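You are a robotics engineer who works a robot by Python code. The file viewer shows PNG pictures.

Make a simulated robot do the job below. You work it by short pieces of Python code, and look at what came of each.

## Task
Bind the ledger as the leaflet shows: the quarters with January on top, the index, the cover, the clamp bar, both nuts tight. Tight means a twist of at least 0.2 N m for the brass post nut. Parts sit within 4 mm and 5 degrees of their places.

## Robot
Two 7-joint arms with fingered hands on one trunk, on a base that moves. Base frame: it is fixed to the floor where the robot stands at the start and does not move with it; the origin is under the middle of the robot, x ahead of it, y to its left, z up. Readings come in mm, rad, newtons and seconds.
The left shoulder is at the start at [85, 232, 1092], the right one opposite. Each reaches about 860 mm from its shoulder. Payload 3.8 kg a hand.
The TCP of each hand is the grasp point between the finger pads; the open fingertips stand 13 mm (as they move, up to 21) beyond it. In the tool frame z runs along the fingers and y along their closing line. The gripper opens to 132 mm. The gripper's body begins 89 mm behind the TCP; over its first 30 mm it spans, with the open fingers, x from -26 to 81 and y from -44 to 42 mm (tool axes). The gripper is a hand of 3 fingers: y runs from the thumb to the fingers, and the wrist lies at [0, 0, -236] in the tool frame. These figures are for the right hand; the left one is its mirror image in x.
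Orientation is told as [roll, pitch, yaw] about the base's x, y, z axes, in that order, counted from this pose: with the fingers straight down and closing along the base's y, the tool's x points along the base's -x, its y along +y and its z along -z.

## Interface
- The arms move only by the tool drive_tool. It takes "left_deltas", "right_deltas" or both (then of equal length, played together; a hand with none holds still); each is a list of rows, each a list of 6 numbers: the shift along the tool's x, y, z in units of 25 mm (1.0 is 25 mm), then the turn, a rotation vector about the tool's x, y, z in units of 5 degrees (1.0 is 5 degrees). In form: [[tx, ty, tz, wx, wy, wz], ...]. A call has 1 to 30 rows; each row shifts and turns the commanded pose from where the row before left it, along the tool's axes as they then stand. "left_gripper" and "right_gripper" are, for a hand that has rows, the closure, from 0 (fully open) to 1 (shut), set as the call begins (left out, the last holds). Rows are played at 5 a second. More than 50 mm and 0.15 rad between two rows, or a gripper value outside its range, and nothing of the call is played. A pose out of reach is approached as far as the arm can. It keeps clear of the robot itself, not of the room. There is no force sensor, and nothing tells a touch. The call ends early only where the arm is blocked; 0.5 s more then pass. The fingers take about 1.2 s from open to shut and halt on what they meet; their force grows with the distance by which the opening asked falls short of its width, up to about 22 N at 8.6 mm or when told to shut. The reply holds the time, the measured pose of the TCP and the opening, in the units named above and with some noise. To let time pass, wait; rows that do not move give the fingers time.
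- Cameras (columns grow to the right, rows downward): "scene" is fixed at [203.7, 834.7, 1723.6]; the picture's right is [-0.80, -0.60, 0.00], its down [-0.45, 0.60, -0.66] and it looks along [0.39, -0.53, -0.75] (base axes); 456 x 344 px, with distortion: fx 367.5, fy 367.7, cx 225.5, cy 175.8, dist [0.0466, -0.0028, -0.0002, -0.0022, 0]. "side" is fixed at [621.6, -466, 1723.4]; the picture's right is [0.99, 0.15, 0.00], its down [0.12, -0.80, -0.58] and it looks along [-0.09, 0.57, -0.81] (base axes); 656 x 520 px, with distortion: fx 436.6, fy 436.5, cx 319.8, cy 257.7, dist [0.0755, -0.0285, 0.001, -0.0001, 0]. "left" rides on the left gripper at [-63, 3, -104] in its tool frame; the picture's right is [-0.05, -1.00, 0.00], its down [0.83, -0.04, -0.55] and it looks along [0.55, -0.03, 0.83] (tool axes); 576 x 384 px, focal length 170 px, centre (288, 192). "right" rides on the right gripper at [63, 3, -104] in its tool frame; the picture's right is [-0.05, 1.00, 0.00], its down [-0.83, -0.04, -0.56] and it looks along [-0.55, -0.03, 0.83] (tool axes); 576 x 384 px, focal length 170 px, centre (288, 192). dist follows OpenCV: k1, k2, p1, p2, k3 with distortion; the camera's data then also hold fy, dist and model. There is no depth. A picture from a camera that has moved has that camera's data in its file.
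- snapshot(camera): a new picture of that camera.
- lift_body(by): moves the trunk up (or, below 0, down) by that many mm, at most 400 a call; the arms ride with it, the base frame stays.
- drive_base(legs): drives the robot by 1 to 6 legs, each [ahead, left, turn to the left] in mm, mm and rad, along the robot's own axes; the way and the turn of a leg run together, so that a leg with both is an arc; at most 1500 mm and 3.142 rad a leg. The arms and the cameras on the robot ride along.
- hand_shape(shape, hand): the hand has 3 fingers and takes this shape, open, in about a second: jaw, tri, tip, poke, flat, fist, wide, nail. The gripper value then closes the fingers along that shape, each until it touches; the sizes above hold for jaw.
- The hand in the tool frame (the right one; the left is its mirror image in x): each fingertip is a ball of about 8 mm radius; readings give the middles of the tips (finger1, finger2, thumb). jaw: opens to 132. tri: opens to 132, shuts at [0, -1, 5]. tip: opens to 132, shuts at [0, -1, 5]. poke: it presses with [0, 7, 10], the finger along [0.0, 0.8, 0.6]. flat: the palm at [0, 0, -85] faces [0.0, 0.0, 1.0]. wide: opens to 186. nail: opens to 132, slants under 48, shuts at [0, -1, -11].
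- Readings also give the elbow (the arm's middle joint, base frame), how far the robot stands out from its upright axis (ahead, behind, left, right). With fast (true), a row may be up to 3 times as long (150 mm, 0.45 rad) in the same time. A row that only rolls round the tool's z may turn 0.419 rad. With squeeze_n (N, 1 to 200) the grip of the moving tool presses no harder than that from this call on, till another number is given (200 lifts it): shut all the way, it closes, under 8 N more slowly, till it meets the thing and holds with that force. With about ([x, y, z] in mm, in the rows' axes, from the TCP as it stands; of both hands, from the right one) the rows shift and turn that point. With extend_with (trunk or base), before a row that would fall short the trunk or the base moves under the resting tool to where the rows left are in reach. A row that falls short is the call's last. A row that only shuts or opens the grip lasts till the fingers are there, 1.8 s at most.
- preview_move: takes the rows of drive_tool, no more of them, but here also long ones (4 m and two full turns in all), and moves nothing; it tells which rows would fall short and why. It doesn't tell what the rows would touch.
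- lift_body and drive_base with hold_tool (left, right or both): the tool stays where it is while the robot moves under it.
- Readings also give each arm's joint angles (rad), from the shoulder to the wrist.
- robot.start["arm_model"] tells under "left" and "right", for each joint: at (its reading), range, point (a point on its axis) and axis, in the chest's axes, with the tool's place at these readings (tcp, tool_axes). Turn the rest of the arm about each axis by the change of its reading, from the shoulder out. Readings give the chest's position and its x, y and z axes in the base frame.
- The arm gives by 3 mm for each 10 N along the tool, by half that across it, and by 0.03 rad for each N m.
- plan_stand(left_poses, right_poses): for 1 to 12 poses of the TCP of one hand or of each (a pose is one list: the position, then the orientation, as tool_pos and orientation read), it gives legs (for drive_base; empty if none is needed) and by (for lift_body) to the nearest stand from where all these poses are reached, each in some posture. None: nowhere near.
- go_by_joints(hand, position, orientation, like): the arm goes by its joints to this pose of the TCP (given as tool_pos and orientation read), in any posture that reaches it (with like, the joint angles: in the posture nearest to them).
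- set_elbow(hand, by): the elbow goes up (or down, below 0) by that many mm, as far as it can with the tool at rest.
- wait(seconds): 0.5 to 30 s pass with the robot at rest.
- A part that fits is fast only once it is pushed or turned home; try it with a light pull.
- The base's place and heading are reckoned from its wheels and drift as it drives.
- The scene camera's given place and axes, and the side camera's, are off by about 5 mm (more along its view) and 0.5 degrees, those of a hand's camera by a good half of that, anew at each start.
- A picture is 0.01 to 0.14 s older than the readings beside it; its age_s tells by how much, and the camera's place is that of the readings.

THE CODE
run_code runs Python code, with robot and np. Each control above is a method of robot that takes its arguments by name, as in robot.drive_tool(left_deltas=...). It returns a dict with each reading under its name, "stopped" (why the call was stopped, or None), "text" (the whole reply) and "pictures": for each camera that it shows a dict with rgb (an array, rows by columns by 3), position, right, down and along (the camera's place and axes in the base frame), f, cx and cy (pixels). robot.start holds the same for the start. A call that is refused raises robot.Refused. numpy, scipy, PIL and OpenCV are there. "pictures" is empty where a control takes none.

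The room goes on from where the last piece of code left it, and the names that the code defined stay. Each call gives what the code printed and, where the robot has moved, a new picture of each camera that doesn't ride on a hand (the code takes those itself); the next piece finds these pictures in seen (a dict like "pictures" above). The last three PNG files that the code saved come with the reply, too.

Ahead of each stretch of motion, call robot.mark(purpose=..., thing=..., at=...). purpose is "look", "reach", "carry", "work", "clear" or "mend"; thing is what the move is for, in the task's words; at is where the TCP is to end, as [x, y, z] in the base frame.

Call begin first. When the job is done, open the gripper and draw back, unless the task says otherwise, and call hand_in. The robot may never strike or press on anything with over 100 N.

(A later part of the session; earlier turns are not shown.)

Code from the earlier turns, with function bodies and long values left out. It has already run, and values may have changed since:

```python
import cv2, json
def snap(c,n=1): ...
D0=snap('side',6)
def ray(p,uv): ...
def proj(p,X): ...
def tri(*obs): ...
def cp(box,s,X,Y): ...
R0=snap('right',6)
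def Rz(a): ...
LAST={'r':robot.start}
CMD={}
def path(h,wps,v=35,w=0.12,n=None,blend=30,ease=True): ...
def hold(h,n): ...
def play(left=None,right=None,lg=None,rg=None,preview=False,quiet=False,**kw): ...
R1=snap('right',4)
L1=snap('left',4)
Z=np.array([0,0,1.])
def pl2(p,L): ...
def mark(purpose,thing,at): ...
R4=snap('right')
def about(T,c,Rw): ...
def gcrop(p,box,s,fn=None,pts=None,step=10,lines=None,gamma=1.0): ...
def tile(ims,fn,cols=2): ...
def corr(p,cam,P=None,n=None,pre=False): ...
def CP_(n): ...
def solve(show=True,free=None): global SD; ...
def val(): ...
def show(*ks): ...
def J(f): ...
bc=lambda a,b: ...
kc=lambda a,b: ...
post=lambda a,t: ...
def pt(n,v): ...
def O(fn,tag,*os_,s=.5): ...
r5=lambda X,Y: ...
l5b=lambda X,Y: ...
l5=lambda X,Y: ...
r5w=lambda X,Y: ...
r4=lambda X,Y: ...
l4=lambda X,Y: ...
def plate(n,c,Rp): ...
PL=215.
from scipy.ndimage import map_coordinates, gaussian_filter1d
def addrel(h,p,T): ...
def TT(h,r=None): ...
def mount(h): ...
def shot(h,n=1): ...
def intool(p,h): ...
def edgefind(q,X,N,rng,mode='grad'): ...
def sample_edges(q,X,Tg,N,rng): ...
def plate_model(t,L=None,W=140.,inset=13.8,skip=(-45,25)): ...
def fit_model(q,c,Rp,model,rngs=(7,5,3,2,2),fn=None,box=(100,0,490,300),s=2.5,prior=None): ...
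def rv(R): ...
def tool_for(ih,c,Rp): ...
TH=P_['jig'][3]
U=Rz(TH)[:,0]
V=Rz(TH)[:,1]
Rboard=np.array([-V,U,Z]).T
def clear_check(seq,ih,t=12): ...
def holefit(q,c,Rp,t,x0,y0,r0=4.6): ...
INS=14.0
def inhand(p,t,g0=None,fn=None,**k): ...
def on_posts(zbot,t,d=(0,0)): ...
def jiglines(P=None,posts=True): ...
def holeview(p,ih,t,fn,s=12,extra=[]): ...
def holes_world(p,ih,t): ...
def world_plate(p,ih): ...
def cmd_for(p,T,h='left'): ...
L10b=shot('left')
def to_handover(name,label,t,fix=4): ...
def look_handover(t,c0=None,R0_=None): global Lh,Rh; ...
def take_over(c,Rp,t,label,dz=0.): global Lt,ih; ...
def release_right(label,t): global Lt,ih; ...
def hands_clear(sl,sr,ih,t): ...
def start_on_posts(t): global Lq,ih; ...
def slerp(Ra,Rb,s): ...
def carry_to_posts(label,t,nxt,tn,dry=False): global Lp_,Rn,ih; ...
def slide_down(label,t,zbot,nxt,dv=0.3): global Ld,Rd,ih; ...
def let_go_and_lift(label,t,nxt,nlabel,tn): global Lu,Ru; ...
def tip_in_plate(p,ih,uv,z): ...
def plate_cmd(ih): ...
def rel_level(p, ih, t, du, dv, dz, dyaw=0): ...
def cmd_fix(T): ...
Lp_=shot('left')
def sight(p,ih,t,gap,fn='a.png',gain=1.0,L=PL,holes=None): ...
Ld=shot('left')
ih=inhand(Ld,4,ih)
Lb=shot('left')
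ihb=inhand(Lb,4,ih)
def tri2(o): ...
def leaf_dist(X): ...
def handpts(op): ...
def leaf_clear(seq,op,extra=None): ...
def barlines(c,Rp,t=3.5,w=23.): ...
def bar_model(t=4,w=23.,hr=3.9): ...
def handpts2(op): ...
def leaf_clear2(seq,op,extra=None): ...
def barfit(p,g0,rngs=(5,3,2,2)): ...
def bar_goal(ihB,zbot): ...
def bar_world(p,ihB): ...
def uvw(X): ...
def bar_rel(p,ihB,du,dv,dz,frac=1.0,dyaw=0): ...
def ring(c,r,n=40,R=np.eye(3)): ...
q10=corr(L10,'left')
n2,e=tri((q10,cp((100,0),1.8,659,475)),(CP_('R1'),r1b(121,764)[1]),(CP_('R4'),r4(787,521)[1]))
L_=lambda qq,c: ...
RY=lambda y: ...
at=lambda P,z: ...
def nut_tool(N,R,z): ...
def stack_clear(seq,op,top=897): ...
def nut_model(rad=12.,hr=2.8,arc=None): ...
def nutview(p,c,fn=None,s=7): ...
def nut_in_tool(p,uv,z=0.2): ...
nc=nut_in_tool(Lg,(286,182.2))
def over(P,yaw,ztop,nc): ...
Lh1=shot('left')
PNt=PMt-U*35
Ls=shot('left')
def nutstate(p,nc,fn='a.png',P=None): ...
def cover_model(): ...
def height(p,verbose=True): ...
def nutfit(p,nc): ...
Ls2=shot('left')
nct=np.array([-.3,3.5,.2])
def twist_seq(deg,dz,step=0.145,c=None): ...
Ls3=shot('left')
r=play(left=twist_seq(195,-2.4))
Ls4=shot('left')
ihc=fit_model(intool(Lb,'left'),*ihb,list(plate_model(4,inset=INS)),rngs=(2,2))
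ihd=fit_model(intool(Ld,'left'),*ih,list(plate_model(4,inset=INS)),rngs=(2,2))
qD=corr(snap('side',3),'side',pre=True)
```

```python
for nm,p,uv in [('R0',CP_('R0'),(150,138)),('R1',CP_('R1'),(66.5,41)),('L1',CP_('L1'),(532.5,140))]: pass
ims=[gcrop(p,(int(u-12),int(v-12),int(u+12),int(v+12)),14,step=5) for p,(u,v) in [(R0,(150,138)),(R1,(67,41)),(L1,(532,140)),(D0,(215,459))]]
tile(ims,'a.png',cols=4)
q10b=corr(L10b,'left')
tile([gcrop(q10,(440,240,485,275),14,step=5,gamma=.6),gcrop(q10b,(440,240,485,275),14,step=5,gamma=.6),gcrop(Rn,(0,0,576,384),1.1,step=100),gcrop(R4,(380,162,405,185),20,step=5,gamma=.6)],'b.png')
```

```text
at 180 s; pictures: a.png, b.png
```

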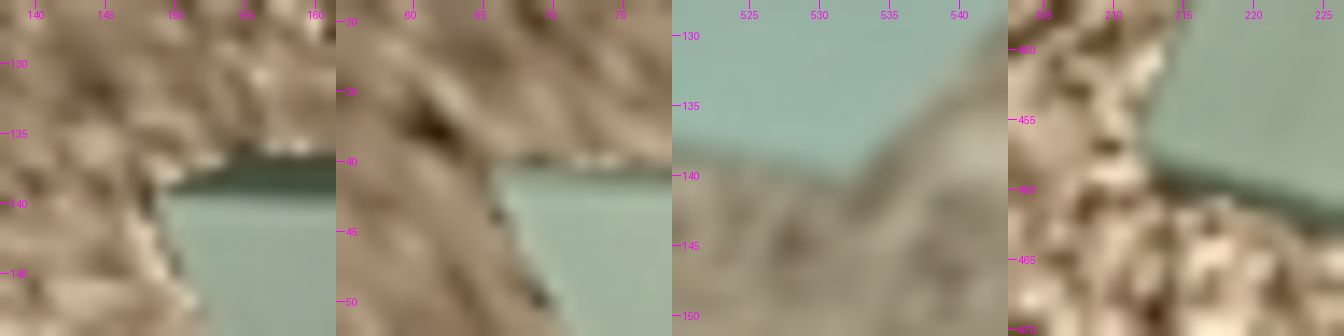

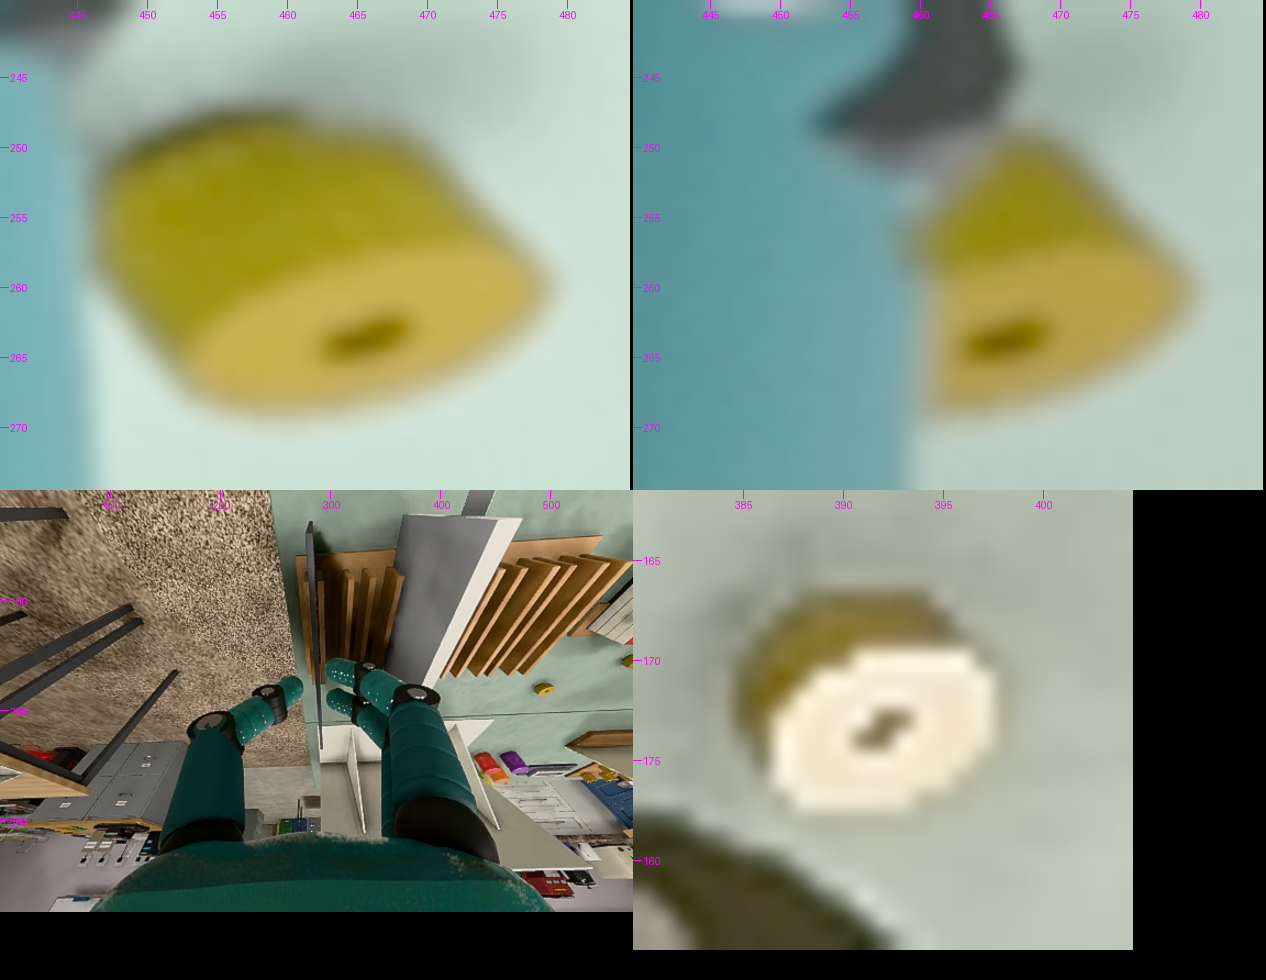

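```python
print('table corner',tri((CP_('R0'),(148.8,139)),(CP_('R1'),(65.7,41)),(CP_('L1'),(532.6,140.4)),(CP_('D0'),(211.5,457.3))))
tile([gcrop(q10,(440,240,485,275),14,step=5,gamma=.6,lines=[proj(q10,ring(n2,12)),proj(q10,ring(n2-Z*10,12)),proj(q10,ring(n2-Z*h,rb_))]) for h,rb_ in [(14,9),(16,6)]],'a.png')
def ledger_model():
    X=[];Tg=[];N=[];w=[]
    def seg(a,b,n,step=3):
        a,b=np.array(a,float),np.array(b,float);L=np.linalg.norm(b-a)
        for s in np.arange(3,L-2,step): X.append(a+(b-a)*s/L);Tg.append((b-a)/L);N.append(n);w.append(1)
    for b in(-1,1): seg([-78,b*70,0],[107.5,b*70,0],[0,b,0])
    seg([107.5,-70,0],[107.5,70,0],[1,0,0])
    return [np.array(z,float) for z in(X,Tg,N,w)]
from scipy.optimize import minimize
# texture of the cover from the picture at its release
qb=intool(Lb,'left')
gx,gy=np.meshgrid(np.arange(-55,88,.8),np.arange(-40,40,.8));GP=np.c_[gx.ravel(),gy.ravel(),0*gx.ravel()+2]
def goldness(img): img=np.asarray(img,float);return cv2.GaussianBlur(np.clip(img[...,0]-img[...,2],0,None),(0,0),.7)
def samp(im,uv): return map_coordinates(im,[uv[:,1],uv[:,0]],order=1,cval=0)
TEX=samp(goldness(Lb['rgb']),proj(qb,ihc[0]+GP@ihc[1].T))
def cover_pose(p):
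    q=corr(p,'left');im=goldness(p['rgb']);c0=on_posts(879.5,4)
    def cost(x,im):
        uv=proj(q,c0+x[:3]+GP@(Rz(x[3]/100)@Rboard).T);v=samp(im,uv);return -(v@TEX)/np.sqrt(v@v+1e-6)/np.linalg.norm(TEX)
    x=np.zeros(4)
    for sg in(3,1.2,0):
        i2=cv2.GaussianBlur(im,(0,0),sg) if sg else im
        so=minimize(cost,x if sg else x,args=(i2,),method='Powell',options=dict(xtol=1e-2,ftol=1e-5),bounds=[(x[i]-4,x[i]+4) for i in range(4)]);x=so.x
    return c0+x[:3],x[3]/100,-so.fun
def nut_ray(p):
    qt=intool(p,'left');h=holefit(qt,nc,np.eye(3),0,0,0,2.8);uv=proj(qt,nc+[h[0],h[1],0])[0]
    c,yw,sc=cover_pose(p);o,d=ray(corr(p,'left'),uv);Ri=(Rz(TH+yw)).T
    o=Ri@(o-c-Z*6)-[0,PL/2-INS,0];d=Ri@d   # frame: middle of the cover's holes, z over the bar's top
    return o,d,sc
RAYS={}
for nm,p in [('Ls',Ls),('Ls2',Ls2),('Ls3',Ls3),('Ls4',Ls4)]:
    o,d,sc=RAYS[nm]=nut_ray(p);print(nm,'score %.2f'%sc,'at z=18:',o+d*(18-o[2])/d[2],'slope',d[:2]/d[2])
```

```text
table corner (array([ 392.75, -317.  ,  821.24]), [1.6168176513004675, 0.619417325775269, 1.7507973126051828, 0.9795103180866235])
Ls score 0.82 at z=18: [-33.96   0.85  18.  ] slope [-0.58 -0.13]
Ls2 score 0.82 at z=18: [-34.02   0.82  18.  ] slope [-0.59 -0.13]
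Ls3 score 0.69 at z=18: [-36.71  -1.3   18.  ] slope [0.18 0.57]
Ls4 score 0.82 at z=18: [-35.17   0.96  18.  ] slope [-0.34 -0.51]
at 180 s; pictures: a.png
```

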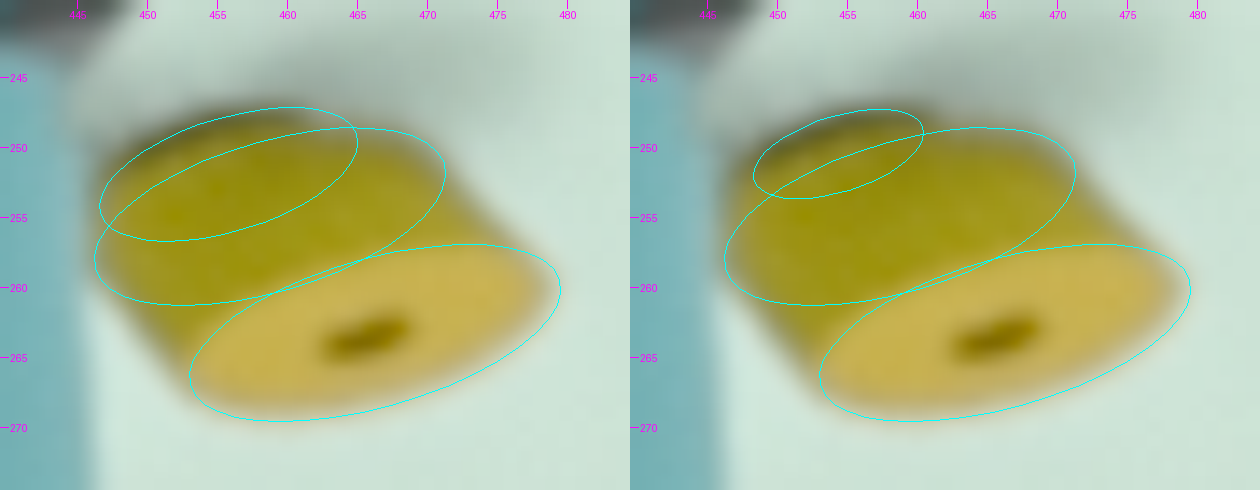

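```python
def side_nut(P,n=1):
    p=snap('side',n);q=corr(p,'side',pre=True);c=proj(q,at(P,905))[0]
    x0,y0=int(round(c[0])),int(round(c[1]));im=p['rgb'][y0-4:y0+5,x0-4:x0+5];g=im[...,0]+im[...,1]
    iy,ix=np.unravel_index(np.argmin(g[2:7,2:7]),(5,5));iy+=2;ix+=2
    w=np.clip(np.median(g[iy-1:iy+2,ix-2:ix+3].max(1))-g[iy-1:iy+2,ix-1:ix+2],0,None);w=np.clip(w-.25*w.max(),0,None)
    yy,xx=np.mgrid[-1:2,-1:2];uv=(x0-4+ix+(w*xx).sum()/w.sum(),y0-4+iy+(w*yy).sum()/w.sum())
    o,d=ray(q,uv);s=((at(P,0)-o)@V)/(d@V);X=o+d*s;print('side camera: nut top z %.1f, u off %.1f'%(X[2],(X-P)@U));return p
Ds4=side_nut(PNt)
p,R=CMD['left']
r=play(left=path('left',[(p+Z*4.5,R)],n=2,ease=False));print(r['left_fingertips'])
Ls5=shot('left');o,d,sc=nut_ray(Ls5);print(o+d*(18-o[2])/d[2],'dev',Ls5['T'][0]-CMD['left'][0],'tool z',Ls5['T'][0][2]);nutfit(Ls5,nc);Ds5=side_nut(PNt)
```

```text
side camera: nut top z 907.0, u off -0.5
t 180.4 stopped None
left [570.2 320.2 904.9] dev [ 2.53  0.58 -1.15] [ 0.28 -0.55 -0.14] open 17.1 q [ 1.48  1.5  -0.76  2.19 -1.42  1.68 -2.77]
right [ 498.9 -230.2 1093.1] dev [-1.1 -0.2  3.1] [-0.02  0.35 -0.03] open 15.6 q [ 2.4   1.84 -1.08  2.37  2.06 -1.77 -0.33]
[[-11.9, 16.8, 3.2], [12.0, 15.0, 4.2], [0.2, -13.8, 2.8]]
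[-35.     1.05  18.  ] dev [ 2.1   0.61 -0.56] tool z 905.4888720051172
hole centre off [ 0.7  -0.48  2.9 ]
side camera: nut top z 907.0, u off -0.4
at 180 s; pictures: scene, side
```

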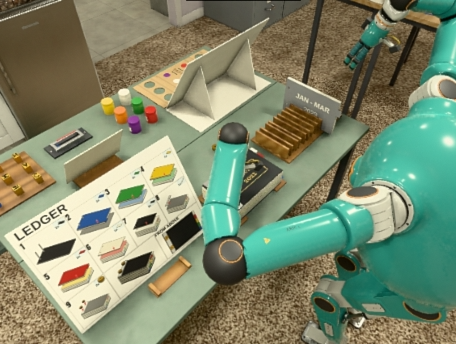

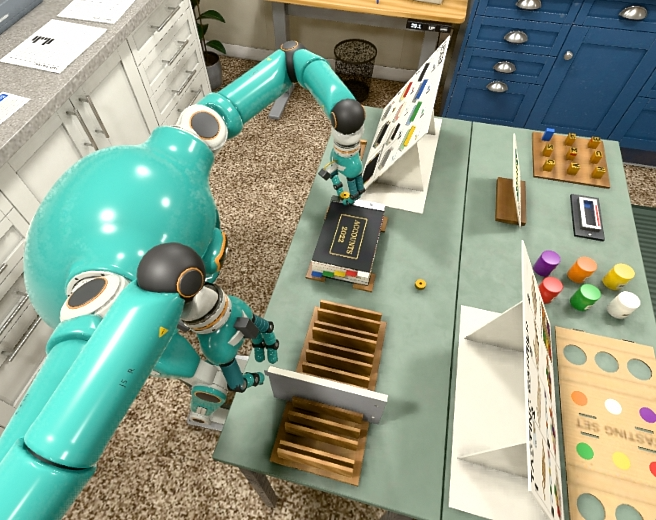

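```python
for kw,row in [(dict(about=[-.3,3.5,0]),[0,0,0,0,0,-4.5]),(dict(about=[-.3,3.5,0]),[0,0,0.005,0,0,-4.5]),({},[0,0,0,0,0,-4.5])]:
    try: print(robot.preview_move(left_deltas=[row]*14,**kw)['text'][:300])
    except Exception as e: print('ERR',e)
```

```text
every row is in reach
left fingertips at the last pose, as now bent (base frame): [[561.0, 303.0, 902.0], [585.0, 307.0, 903.0], [570.0, 335.0, 903.0]]
every row is in reach
left fingertips at the last pose, as now bent (base frame): [[561.0, 303.0, 901.0], [585.0, 307.0, 901.0], [570.0, 335.0, 902.0]]
every row is in reach
left fingertips at the last pose, as now bent (base frame): [[558.0, 302.0, 902.0], [582.0, 306.0, 903.0], [568.0, 334.0, 903.0]]
at 180 s; pictures: scene, side
```

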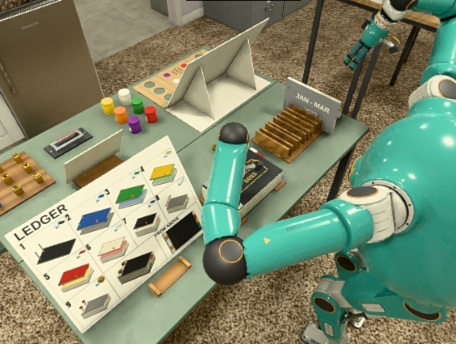

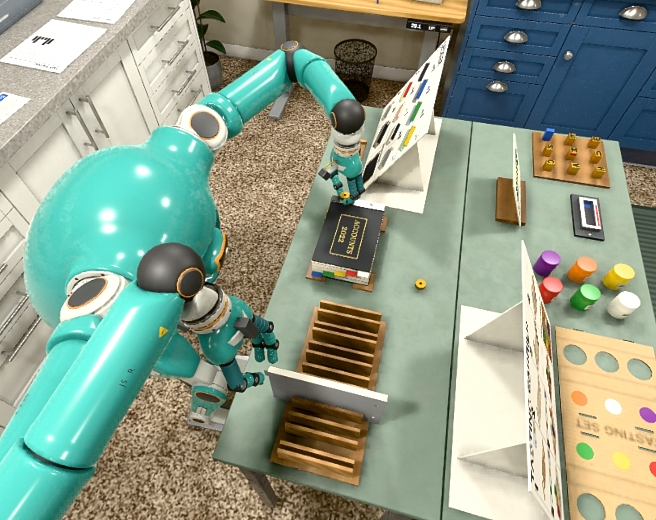

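```python
def roll(deg,step=20.,dz=0.,c=None,ease=True,**kw):
    # deg>0: clockwise seen from above, about the nut's axis
    c=np.array(nct if c is None else c,float)
    n=max(1,int(np.ceil(abs(deg)/step+(1 if ease and abs(deg)>2*step else 0))));wt=np.ones(n)
    if ease and n>2: wt[0]=wt[-1]=.5
    wt/=wt.sum();rows=[[0,0,float(-dz*x/25),0,0,float(deg*x/5)] for x in wt]
    r=robot.drive_tool(left_deltas=rows,about=[float(x) for x in c],**kw);LAST['r']=r
    p,R=CMD['left'];cw=p+R@c-R[:,2]*dz;R=R@Rz(np.radians(deg));CMD['left']=(cw-R@c,R)
    if r['stopped']: print(r['text']);raise RuntimeError('stopped')
    return r
def status(P,tag=''):
    r=LAST['r'];p=shot('left');pm,Rm=p['T']
    print(tag,'t',r['time_s'],'dev',pm-CMD['left'][0],rv(Rm@CMD['left'][1].T),'tool z %.1f'%pm[2],'open',r['left_opening'],'q',np.array(r['left_joint angles']),r['left_fingertips'])
    nutfit(p,nc);return p
p,R=CMD['left']
play(left=hold('left',1),lg=1-31/186,quiet=True)
Lo=status(PNt,'open')
try: r=roll(-320,step=23.5)
except robot.Refused as e: print('refused',e)
Lo2=status(PNt,'back');side_nut(PNt)
tile([nutview(Lo,nc),nutview(Lo2,nc)],'a.png')
```

```text
open t 181.6 dev [0.94 0.17 0.13] [ 0.31 -0.42 -0.08] tool z 906.2 open 31.6 q [ 1.48  1.5  -0.76  2.19 -1.42  1.68 -2.77] [[-11.6, 23.2, 6.4], [12.1, 23.5, 4.4], [0.6, -24.2, 3.9]]
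hole centre off [ 1.31 -0.12  2.84]
back t 185.1 dev [1.2  0.18 0.54] [ 0.56 -0.36 -0.2 ] tool z 906.6 open 31.0 q [ 1.66  1.56 -0.98  2.19 -1.39  1.6   2.79] [[-11.6, 23.2, 6.4], [11.4, 22.9, 5.3], [0.6, -24.2, 3.9]]
hole centre off [1.16 0.24 2.72]
side camera: nut top z 915.5, u off 1.0
at 185 s; pictures: scene, side, a.png
```

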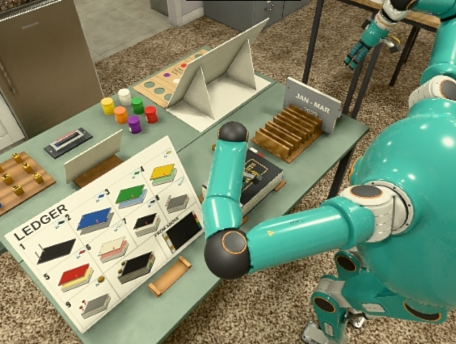

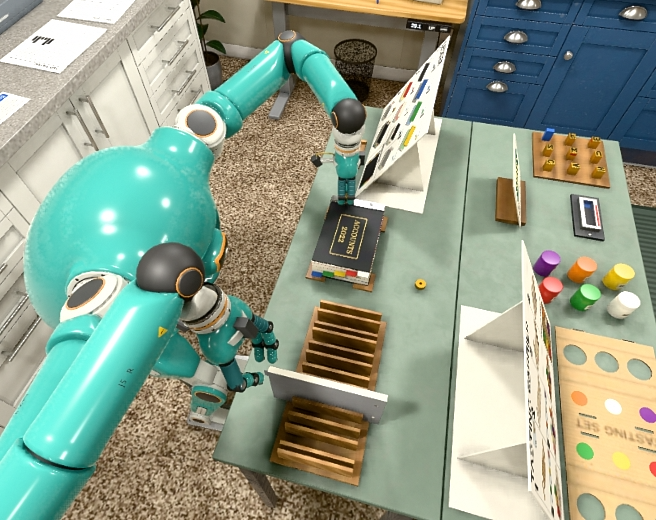

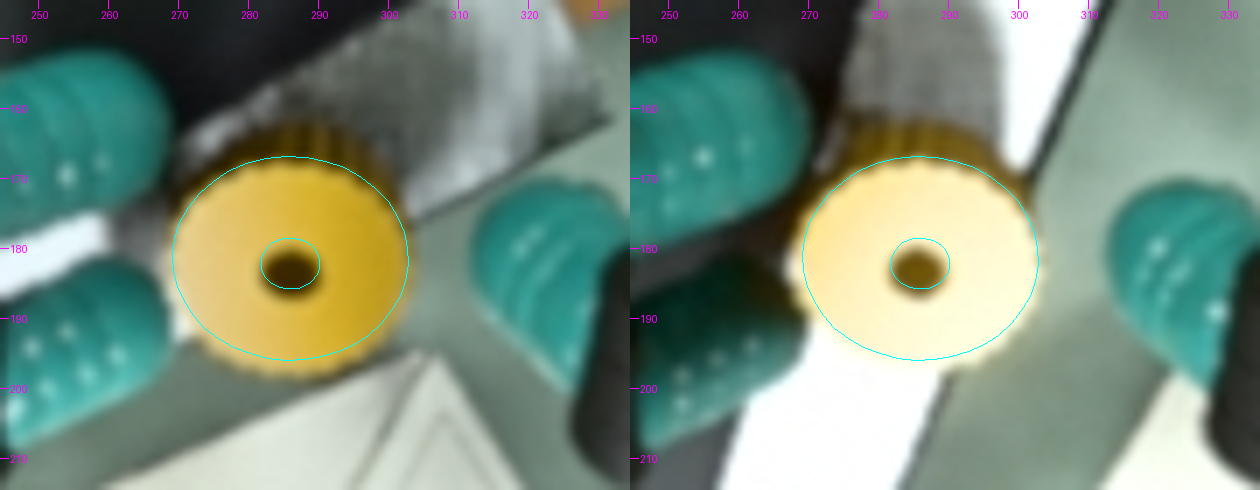

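```python
play(left=hold('left',1),lg=1.0,quiet=True)
Lg2=status(PNt,'grip')
roll(320,step=16,dz=-1.2)
Ls6=status(PNt,'turned');side_nut(PNt);o,d,sc=nut_ray(Ls6);print(o+d*(18-o[2])/d[2])
tile([nutview(Lg2,nc),nutview(Ls6,nc)],'a.png')
```

```text
grip t 186.5 dev [ 1.21 -0.04  0.4 ] [ 0.53 -0.33 -0.42] tool z 906.5 open 17.1 q [ 1.66  1.56 -0.98  2.19 -1.39  1.59  2.79] [[-12.2, 18.3, 5.1], [11.9, 16.1, 4.3], [0.0, -13.2, 3.9]]
hole centre off [1.11 0.03 2.82]
turned t 191.2 dev [ 1.   -0.76  0.73] [ 0.38 -0.08 -0.25] tool z 905.6 open 16.9 q [ 1.5   1.51 -0.77  2.19 -1.41  1.68 -2.77] [[-12.2, 18.3, 5.1], [11.9, 16.1, 4.3], [-0.4, -14.1, 3.3]]
hole centre off [ 1.49 -0.15  2.85]
side camera: nut top z 905.2, u off -0.8
[-35.3    0.72  18.  ]
at 191 s; pictures: scene, side, a.png
```

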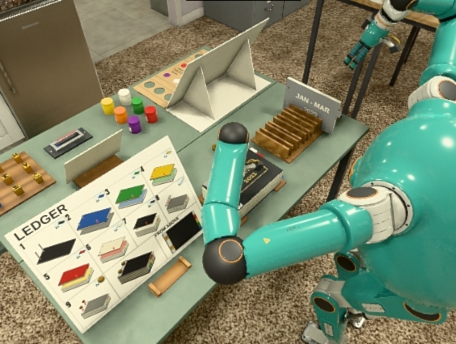

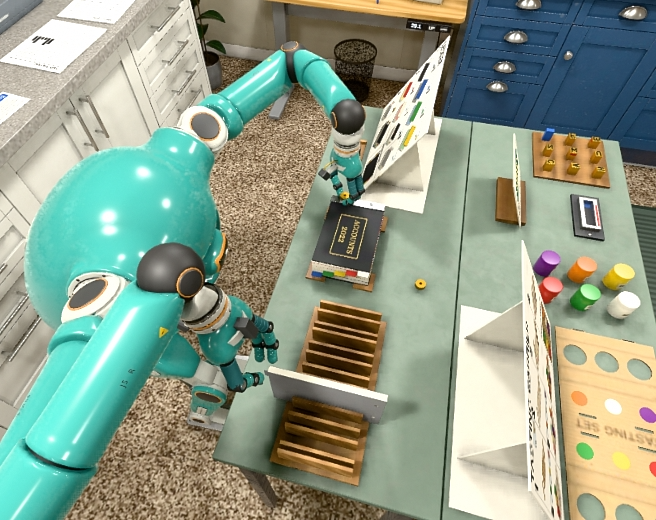

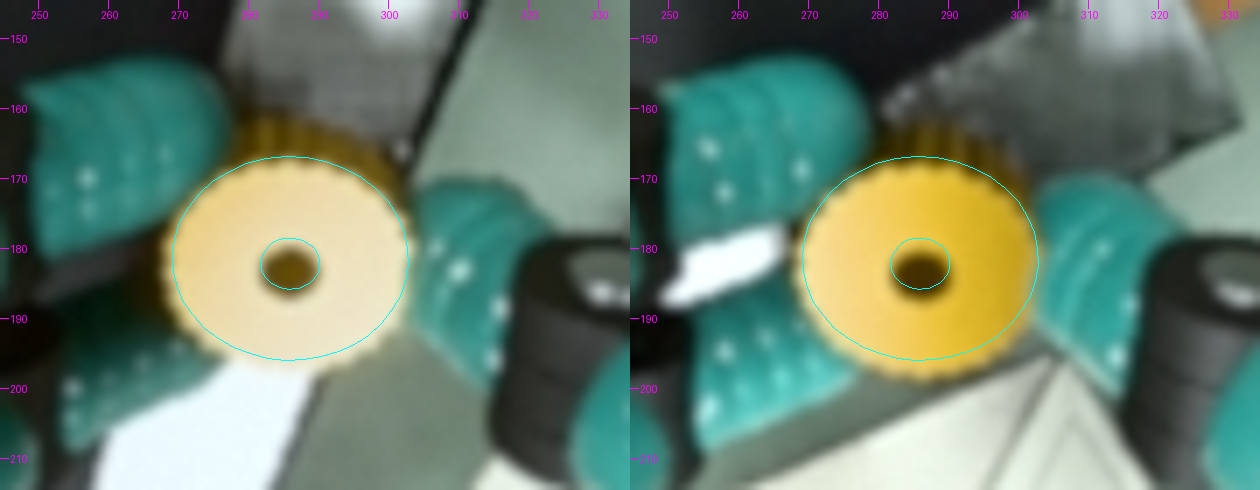

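```python
def knurl(p,Ns=None,show_=False):
    qt=intool(p,'left');h=holefit(qt,nc,np.eye(3),0,0,0,2.8);c=nc+[h[0],h[1],0]
    an=np.radians(np.arange(0,360,1.));g=np.asarray(p['rgb'],float);g=g[...,0]-.5*g[...,2]+.3*g[...,1]
    prof=np.mean([samp(g,proj(qt,c+np.c_[r_*np.cos(an),r_*np.sin(an),0*an])) for r_ in(11.6,12,12.4)],0)
    prof=prof-gaussian_filter1d(prof,7,mode='wrap');prof=np.clip(prof,-12,12)
    F={N:np.mean(prof*np.exp(-1j*N*an)) for N in(Ns or range(20,52))}
    return F
for nm,p in [('Lh1',Lh1),('Ls',Ls),('Ls2',Ls2),('Ls3',Ls3),('Ls4',Ls4),('Ls5',Ls5),('Lo',Lo),('Lo2',Lo2),('Lg2',Lg2),('Ls6',Ls6)]:
    F=knurl(p);best=sorted(F,key=lambda k:-abs(F[k]))[:3];print(nm,[(N,round(abs(F[N]),2),round(np.degrees(np.angle(F[N])))) for N in best])
```

```text
Lh1 [(24, np.float64(2.28), -26), (20, np.float64(1.07), -104), (23, np.float64(0.75), 142)]
Ls [(24, np.float64(2.34), -16), (23, np.float64(1.25), 136), (25, np.float64(1.2), -175)]
Ls2 [(24, np.float64(1.89), -8), (23, np.float64(0.71), 145), (25, np.float64(0.58), -144)]
Ls3 [(24, np.float64(2.48), 154), (25, np.float64(0.58), -143), (21, np.float64(0.47), 49)]
Ls4 [(24, np.float64(2.35), 170), (22, np.float64(0.75), 165), (23, np.float64(0.54), -17)]
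Ls5 [(24, np.float64(2.42), 176), (23, np.float64(0.78), -43), (22, np.float64(0.72), -176)]
Lo [(24, np.float64(1.89), 175), (22, np.float64(0.83), 168), (23, np.float64(0.47), 5)]
Lo2 [(24, np.float64(1.88), 57), (23, np.float64(0.74), -131), (25, np.float64(0.74), -130)]
Lg2 [(24, np.float64(2.11), 63), (23, np.float64(1.0), -139), (20, np.float64(0.69), -100)]
Ls6 [(24, np.float64(2.53), 81), (22, np.float64(0.8), 69), (23, np.float64(0.7), -137)]
at 191 s; pictures: none, as the robot has not moved
```

```python
def kph(p): return np.degrees(np.angle(knurl(p,[24])[24]))
def wrap(a): return (a+180)%360-180
def stroke(P,deg=320,dz=-.9,step=16):
    global La_,Lb_
    play(left=hold('left',1),lg=1-31/186,quiet=True)
    roll(-deg,step=23.5)
    play(left=hold('left',1),lg=1.0,quiet=True)
    La_=shot('left');f0=np.array(LAST['r']['left_fingertips'])
    roll(deg,step=step,dz=dz)
    Lb_=status(P,'turned');side_nut(P);o,d,sc=nut_ray(Lb_);sl=wrap(kph(Lb_)-kph(La_))/24
    df=np.array(LAST['r']['left_fingertips'])-f0
    print('ray',o+d*(18-o[2])/d[2],'slip (mod 15) %.1f deg'%sl,'tips dx',df[:,0])
    tile([nutview(La_,nc),nutview(Lb_,nc)],'a.png')
    return sl,df
sl,df=stroke(PNt)
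```

```text
turned t 201.6 dev [ 1.73  0.96 -0.03] [ 0.59 -0.19 -0.31] tool z 903.9 open 18.2 q [ 1.48  1.5  -0.76  2.19 -1.42  1.69 -2.77] [[-12.2, 17.7, 5.4], [12.3, 15.1, 4.0], [0.1, -13.5, 3.1]]
hole centre off [0.9  0.35 2.92]
side camera: nut top z 904.4, u off -0.5
ray [-35.55   0.29  18.  ] slip (mod 15) -5.3 deg tips dx [-0.2  0.6  0.3]
at 202 s; pictures: scene, side, a.png
```

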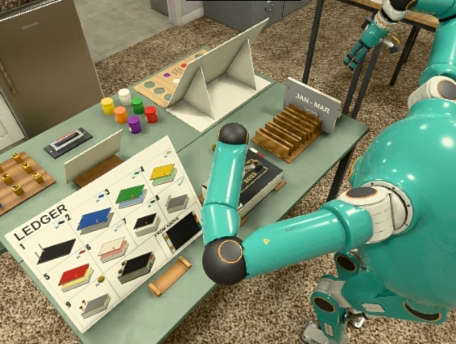

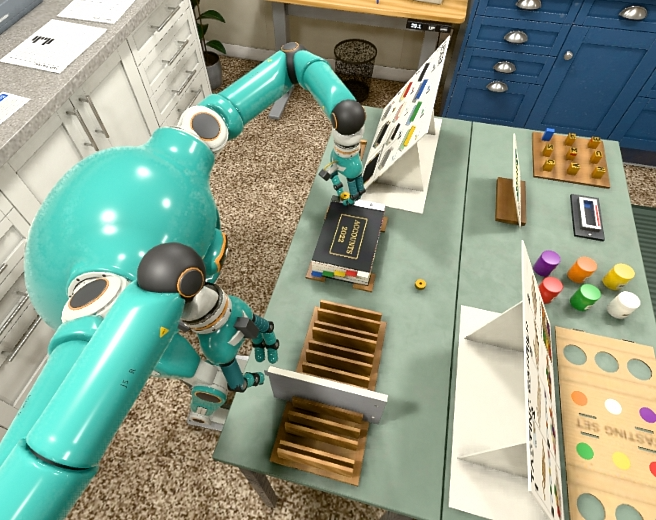

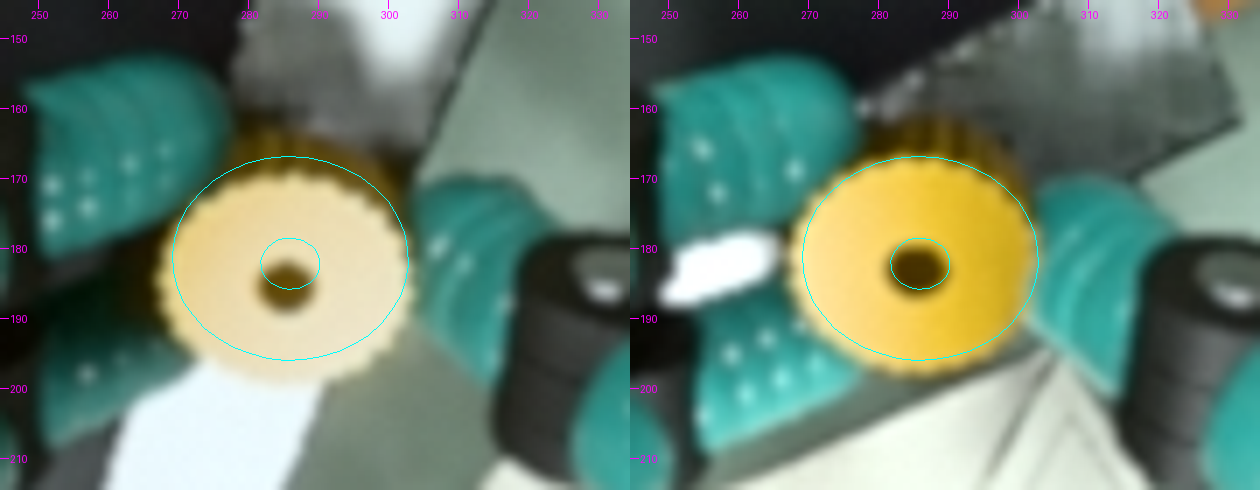

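```python
def zray(p,xy):
    o,d,sc=nut_ray(p);s=((np.array(xy)-o[:2])@d[:2])/(d[:2]@d[:2]);return o[2]+s*d[2]
zprev=zray(Lb_,(-35.5,.5));print('z',zprev)
for k in range(2):
    sl,df=stroke(PNt,dz=-.8)
    z=zray(Lb_,(-35.5,.5));print('z over bar %.2f, sank %.2f'%(z,zprev-z))
    if zprev-z<.4 or abs(df[:,0]).max()>1.5: break
    zprev=z
```

```text
z 17.666951210677595
turned t 212.0 dev [-5.08 -4.65  2.45] [-0.13  0.12 -0.75] tool z 905.6 open 12.8 q [ 1.48  1.5  -0.77  2.2  -1.41  1.67 -2.77] [[-11.7, -0.2, -1.6], [11.5, 21.5, 5.5], [-0.1, -10.7, 2.1]]
Traceback (most recent call last):
  File "code81", line 15, in status
    nutfit(p,nc);return p
    ~~~~~~^^^^^^
  File "code73", line 11, in nutfit
    qt=intool(p,'left');h=holefit(qt,nc,np.eye(3),0,0,0,2.8);print('hole centre off',h);return h
                          ~~~~~~~^^^^^^^^^^^^^^^^^^^^^^^^^^^
  File "code26", line 12, in holefit
    cx_=least_squares(lambda x:np.linalg.norm(pts-x[:2],axis=1)-x[2],cx_,loss='cauchy',f_scale=.3).x
        ~~~~~~~~~~~~~^^^^^^^^^^^^^^^^^^^^^^^^^^^^^^^^^^^^^^^^^^^^^^^^^^^^^^^^^^^^^^^^^^^^^^^^^^^^^
  File "code26", line 12, in <lambda>
    cx_=least_squares(lambda x:np.linalg.norm(pts-x[:2],axis=1)-x[2],cx_,loss='cauchy',f_scale=.3).x
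                                              ~~~^~~~~~
ValueError: operands could not be broadcast together with shapes (0,) (2,)
at 212 s; pictures: scene, side
```

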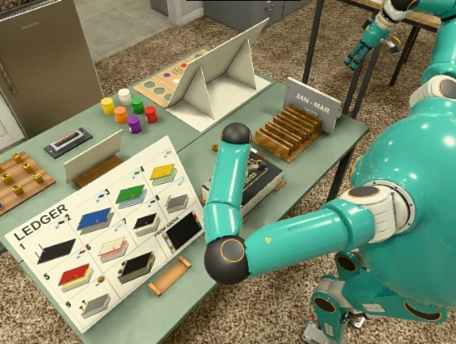

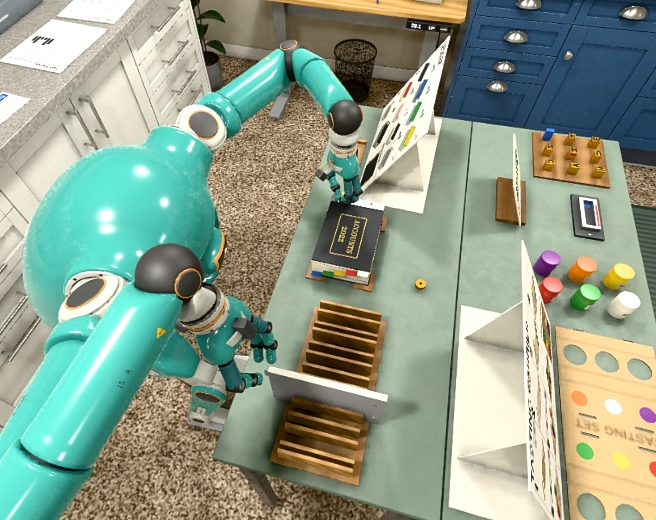

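```python
Lx=shot('left')
tile([gcrop(La_,(225,125,355,235),5,step=50),gcrop(Lx,(225,125,355,235),5,step=50)],'a.png')
gcrop(Lx,(100,0,480,300),2.5,'b.png',step=50,gamma=.8)
gcrop(snap('side'),(315,170,395,235),10,'c.png')
```

```text
at 212 s; pictures: a.png, b.png, c.png
```

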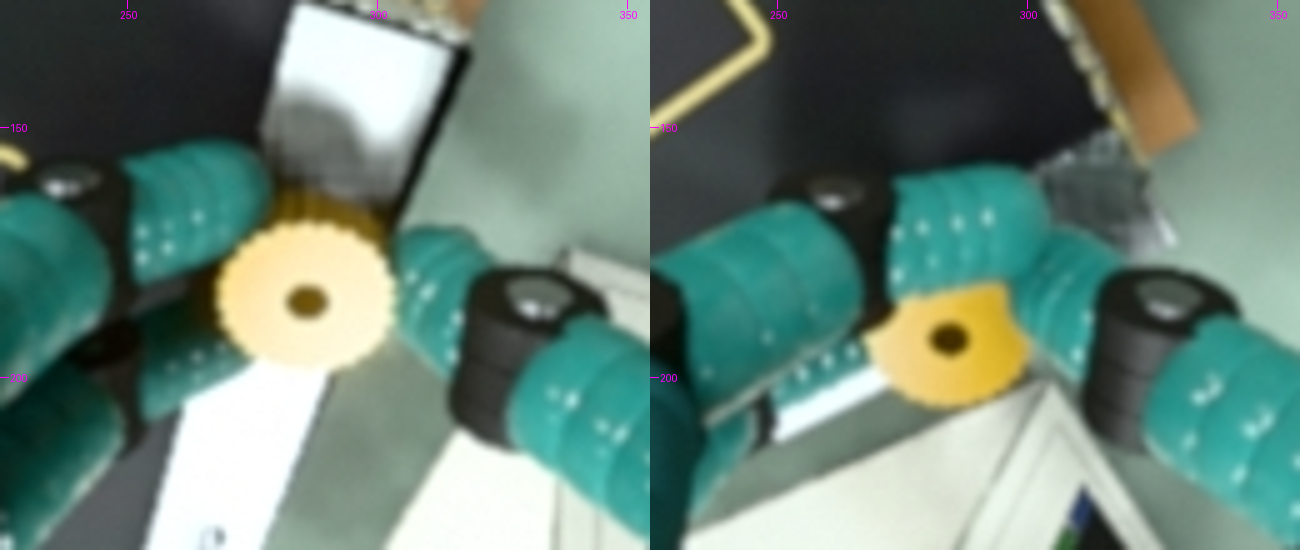

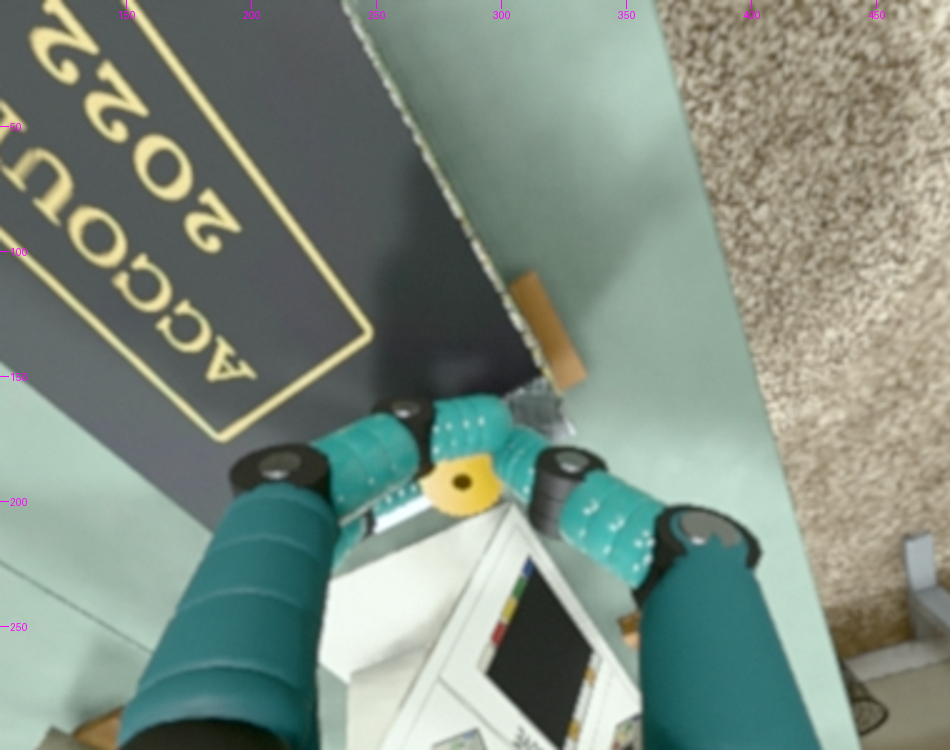

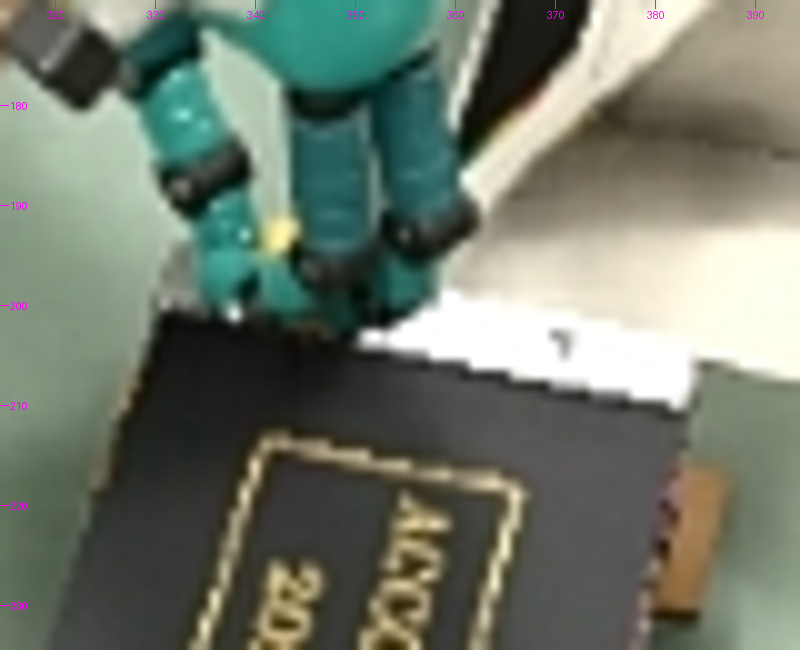

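```python
mark('mend','brass post nut',CMD['left'][0])
r=play(left=hold('left',1),lg=1-33/186)
Lo3=status(PNt,'open');side_nut(PNt);print('z over bar',zray(Lo3,(-35.5,.5)))
o,d,sc=nut_ray(Lo3);print(o+d*(18-o[2])/d[2])
for nm,p in [('Ls4',Ls4),('Lo',Lo),('Ls6',Ls6),('La',La_),('Lo3',Lo3)]:
    c_,yw,sc=cover_pose(p);print(nm,c_-on_posts(879.5,4),np.degrees(yw).round(2),round(sc,2))
tile([nutview(Lo,nc),nutview(Lo3,nc)],'a.png')
tile([gcrop(Ds5,(300,185,400,290),5.5),gcrop(snap('side'),(300,185,400,290),5.5)],'b.png')
```

```text
t 213.5 stopped None
left [568.7 320.  904.1] dev [1.01 0.4  0.95] [ 0.32 -0.05  0.03] open 37.7 q [ 1.48  1.5  -0.78  2.19 -1.42  1.67 -2.77]
right [ 498.5 -230.2 1091.3] dev [-1.5 -0.2  1.3] [-0.1   0.13  0.01] open 15.6 q [ 2.39  1.84 -1.07  2.38  2.06 -1.77 -0.33]
open t 213.5 dev [1.14 0.47 1.83] [ 0.33 -0.08  0.03] tool z 905.0 open 37.7 q [ 1.48  1.5  -0.78  2.19 -1.42  1.67 -2.77] [[-11.2, 38.1, 7.9], [12.1, 25.6, 5.0], [0.3, -26.4, 3.6]]
hole centre off [1.01 0.01 2.86]
side camera: nut top z 904.2, u off 0.4
z over bar 16.903318110286108
[-35.72  -0.15  18.  ]
Ls4 [ 1.39  3.11 -0.24] -0.36 0.82
Lo [ 1.12  3.5  -0.91] -0.15 0.83
Ls6 [ 1.25  2.5  -0.72] -0.12 0.83
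La [ 1.81  2.44 -0.17] -0.29 0.84
Lo3 [ 1.36  3.68 -0.45] -0.13 0.83
at 214 s; pictures: scene, side, a.png, b.png
```

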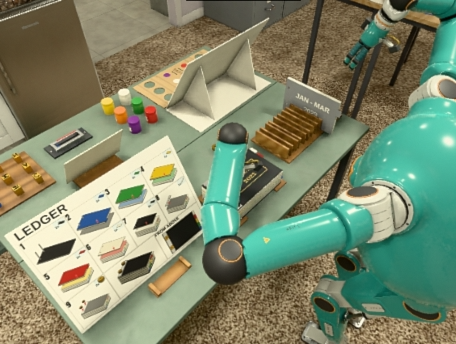

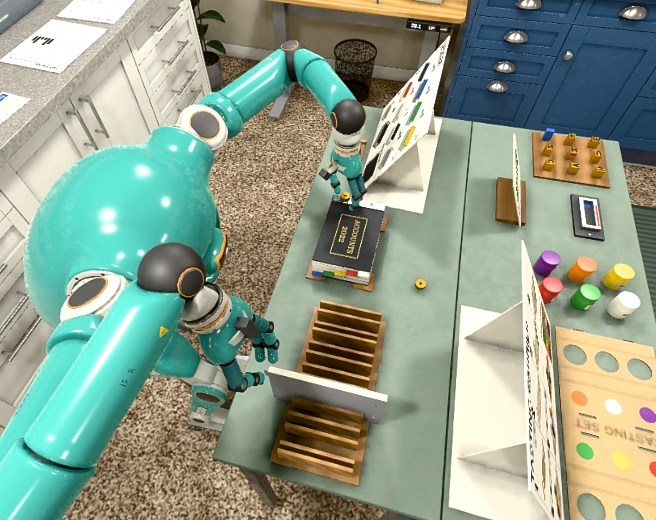

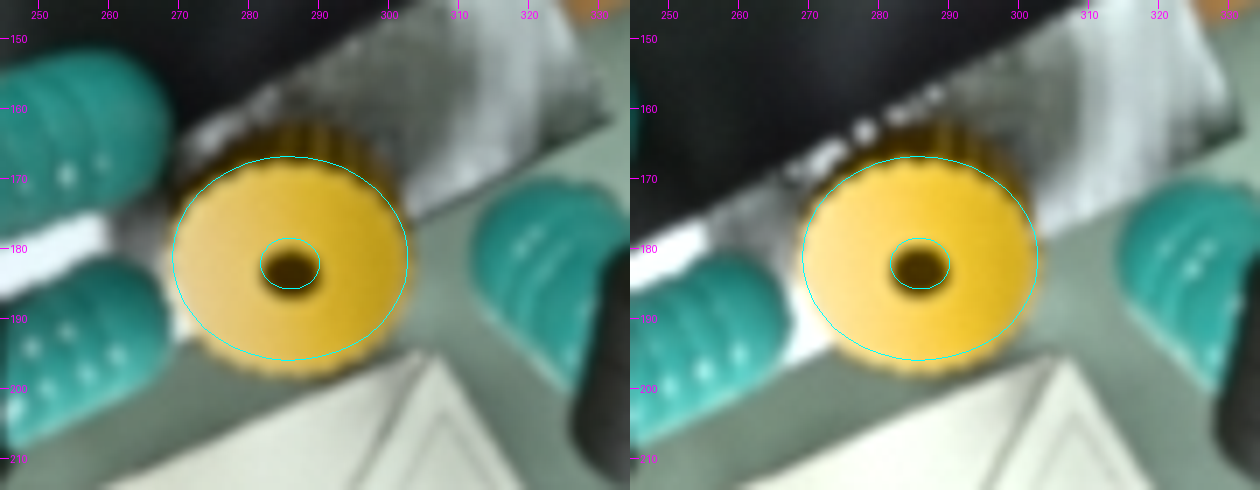

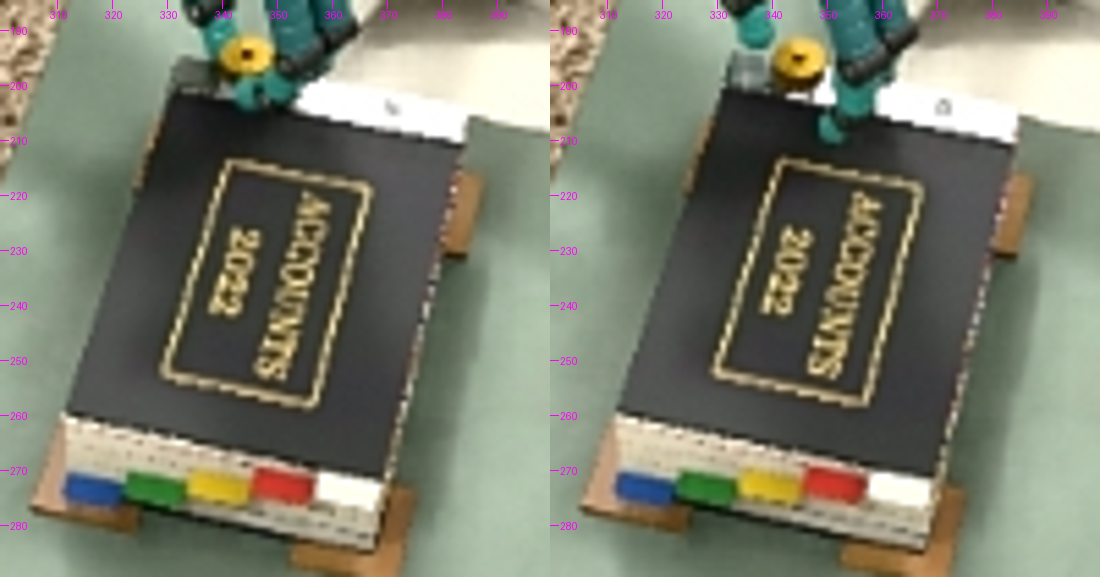

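```python
def hand_yaw(p):
    c_,yw,sc=cover_pose(p);Rm=p['T'][1];x=Rm[:,0]
    return np.degrees(np.arctan2(x[1],x[0])-yw)
def cmd_yaw(): x=CMD['left'][1][:,0];return np.degrees(np.arctan2(x[1],x[0]))
for nm,p in [('Ls4',Ls4),('Ls5',Ls5),('Lo',Lo),('Ls6',Ls6),('Lx',Lx),('Lo3',Lo3)]: print(nm,round(hand_yaw(p)-cmd_yaw(),2))
mark('work','brass post nut',CMD['left'][0])
roll(-70,step=23.5)
Lo4=status(PNt,'back');print(hand_yaw(Lo4)-cmd_yaw(),kph(Lo4))
nutview(Lo4,nc,'a.png');
```

```text
Ls4 0.27
Ls5 0.04
Lo 0.08
Ls6 -0.13
Lx -0.45
Lo3 0.16
back t 214.8 dev [1.52 0.57 2.52] [ 0.62 -0.27 -0.12] tool z 905.7 open 33.2 q [ 1.53  1.51 -0.83  2.2  -1.42  1.66 -1.53] [[-11.7, 25.3, 4.5], [12.1, 25.6, 5.0], [0.4, -25.0, 3.0]]
hole centre off [ 0.47 -0.81  2.8 ]
-0.0022642238057812847 14.599364094675115
at 215 s; pictures: scene, side, a.png
```

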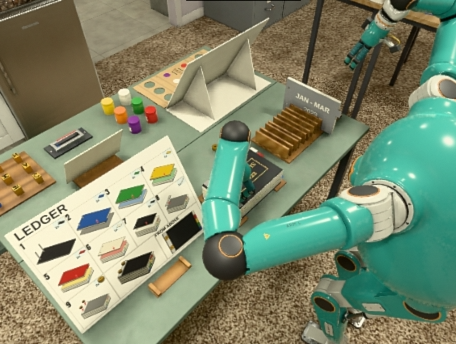

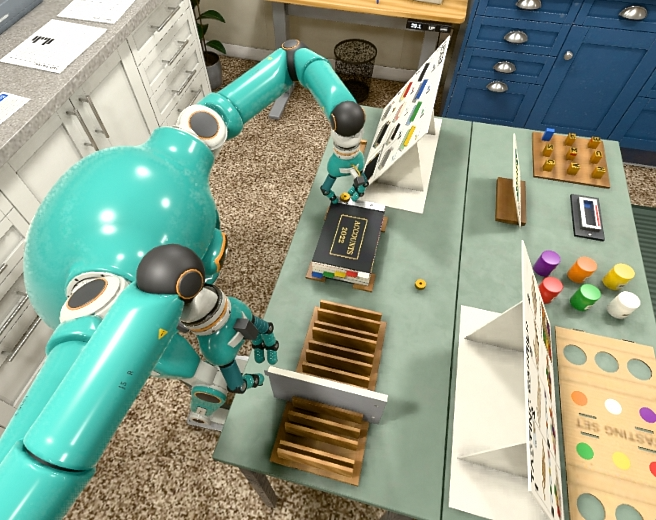

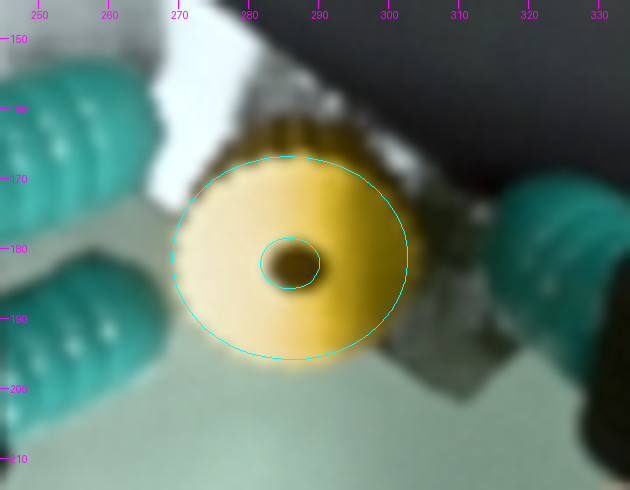

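```python
play(left=hold('left',1),lg=1.0,quiet=True)
def probe(tag):
    p=shot('left');r=LAST['r'];qt=intool(p,'left');h=holefit(qt,nc,np.eye(3),0,0,0,2.8)
    print(tag,'knurl in hand %.1f deg'%(kph(p)/24),'hole',h[:2],'hand yaw lag %.2f'%(hand_yaw(p)-cmd_yaw()),'dev(tool)',CMD['left'][1].T@(p['T'][0]-CMD['left'][0]),'tips',r['left_fingertips']);return p
Pq=[probe('grip')]
for k in range(2):
    roll(5,step=5,ease=False);Pq.append(probe('+%d'%(5*k+5)))
tile([nutview(p,nc,s=5) for p in Pq],'a.png',cols=3)
```

```text
grip knurl in hand 0.8 deg hole [-2.19 -1.65] hand yaw lag 0.11 dev(tool) [-0.02  1.47 -1.29] tips [[-11.9, 18.6, 4.7], [12.0, 12.6, 4.5], [0.3, -16.5, 4.1]]
+5 knurl in hand -0.4 deg hole [-2.03 -1.47] hand yaw lag 0.08 dev(tool) [ 0.21  1.43 -0.97] tips [[-11.9, 18.6, 4.7], [12.4, 12.7, 4.4], [0.0, -16.6, 3.5]]
+10 knurl in hand -0.5 deg hole [-1.99 -1.19] hand yaw lag 0.24 dev(tool) [ 0.17  1.54 -1.09] tips [[-11.9, 18.6, 4.7], [12.4, 12.7, 4.4], [-0.2, -15.3, 3.3]]
at 217 s; pictures: scene, side, a.png
```

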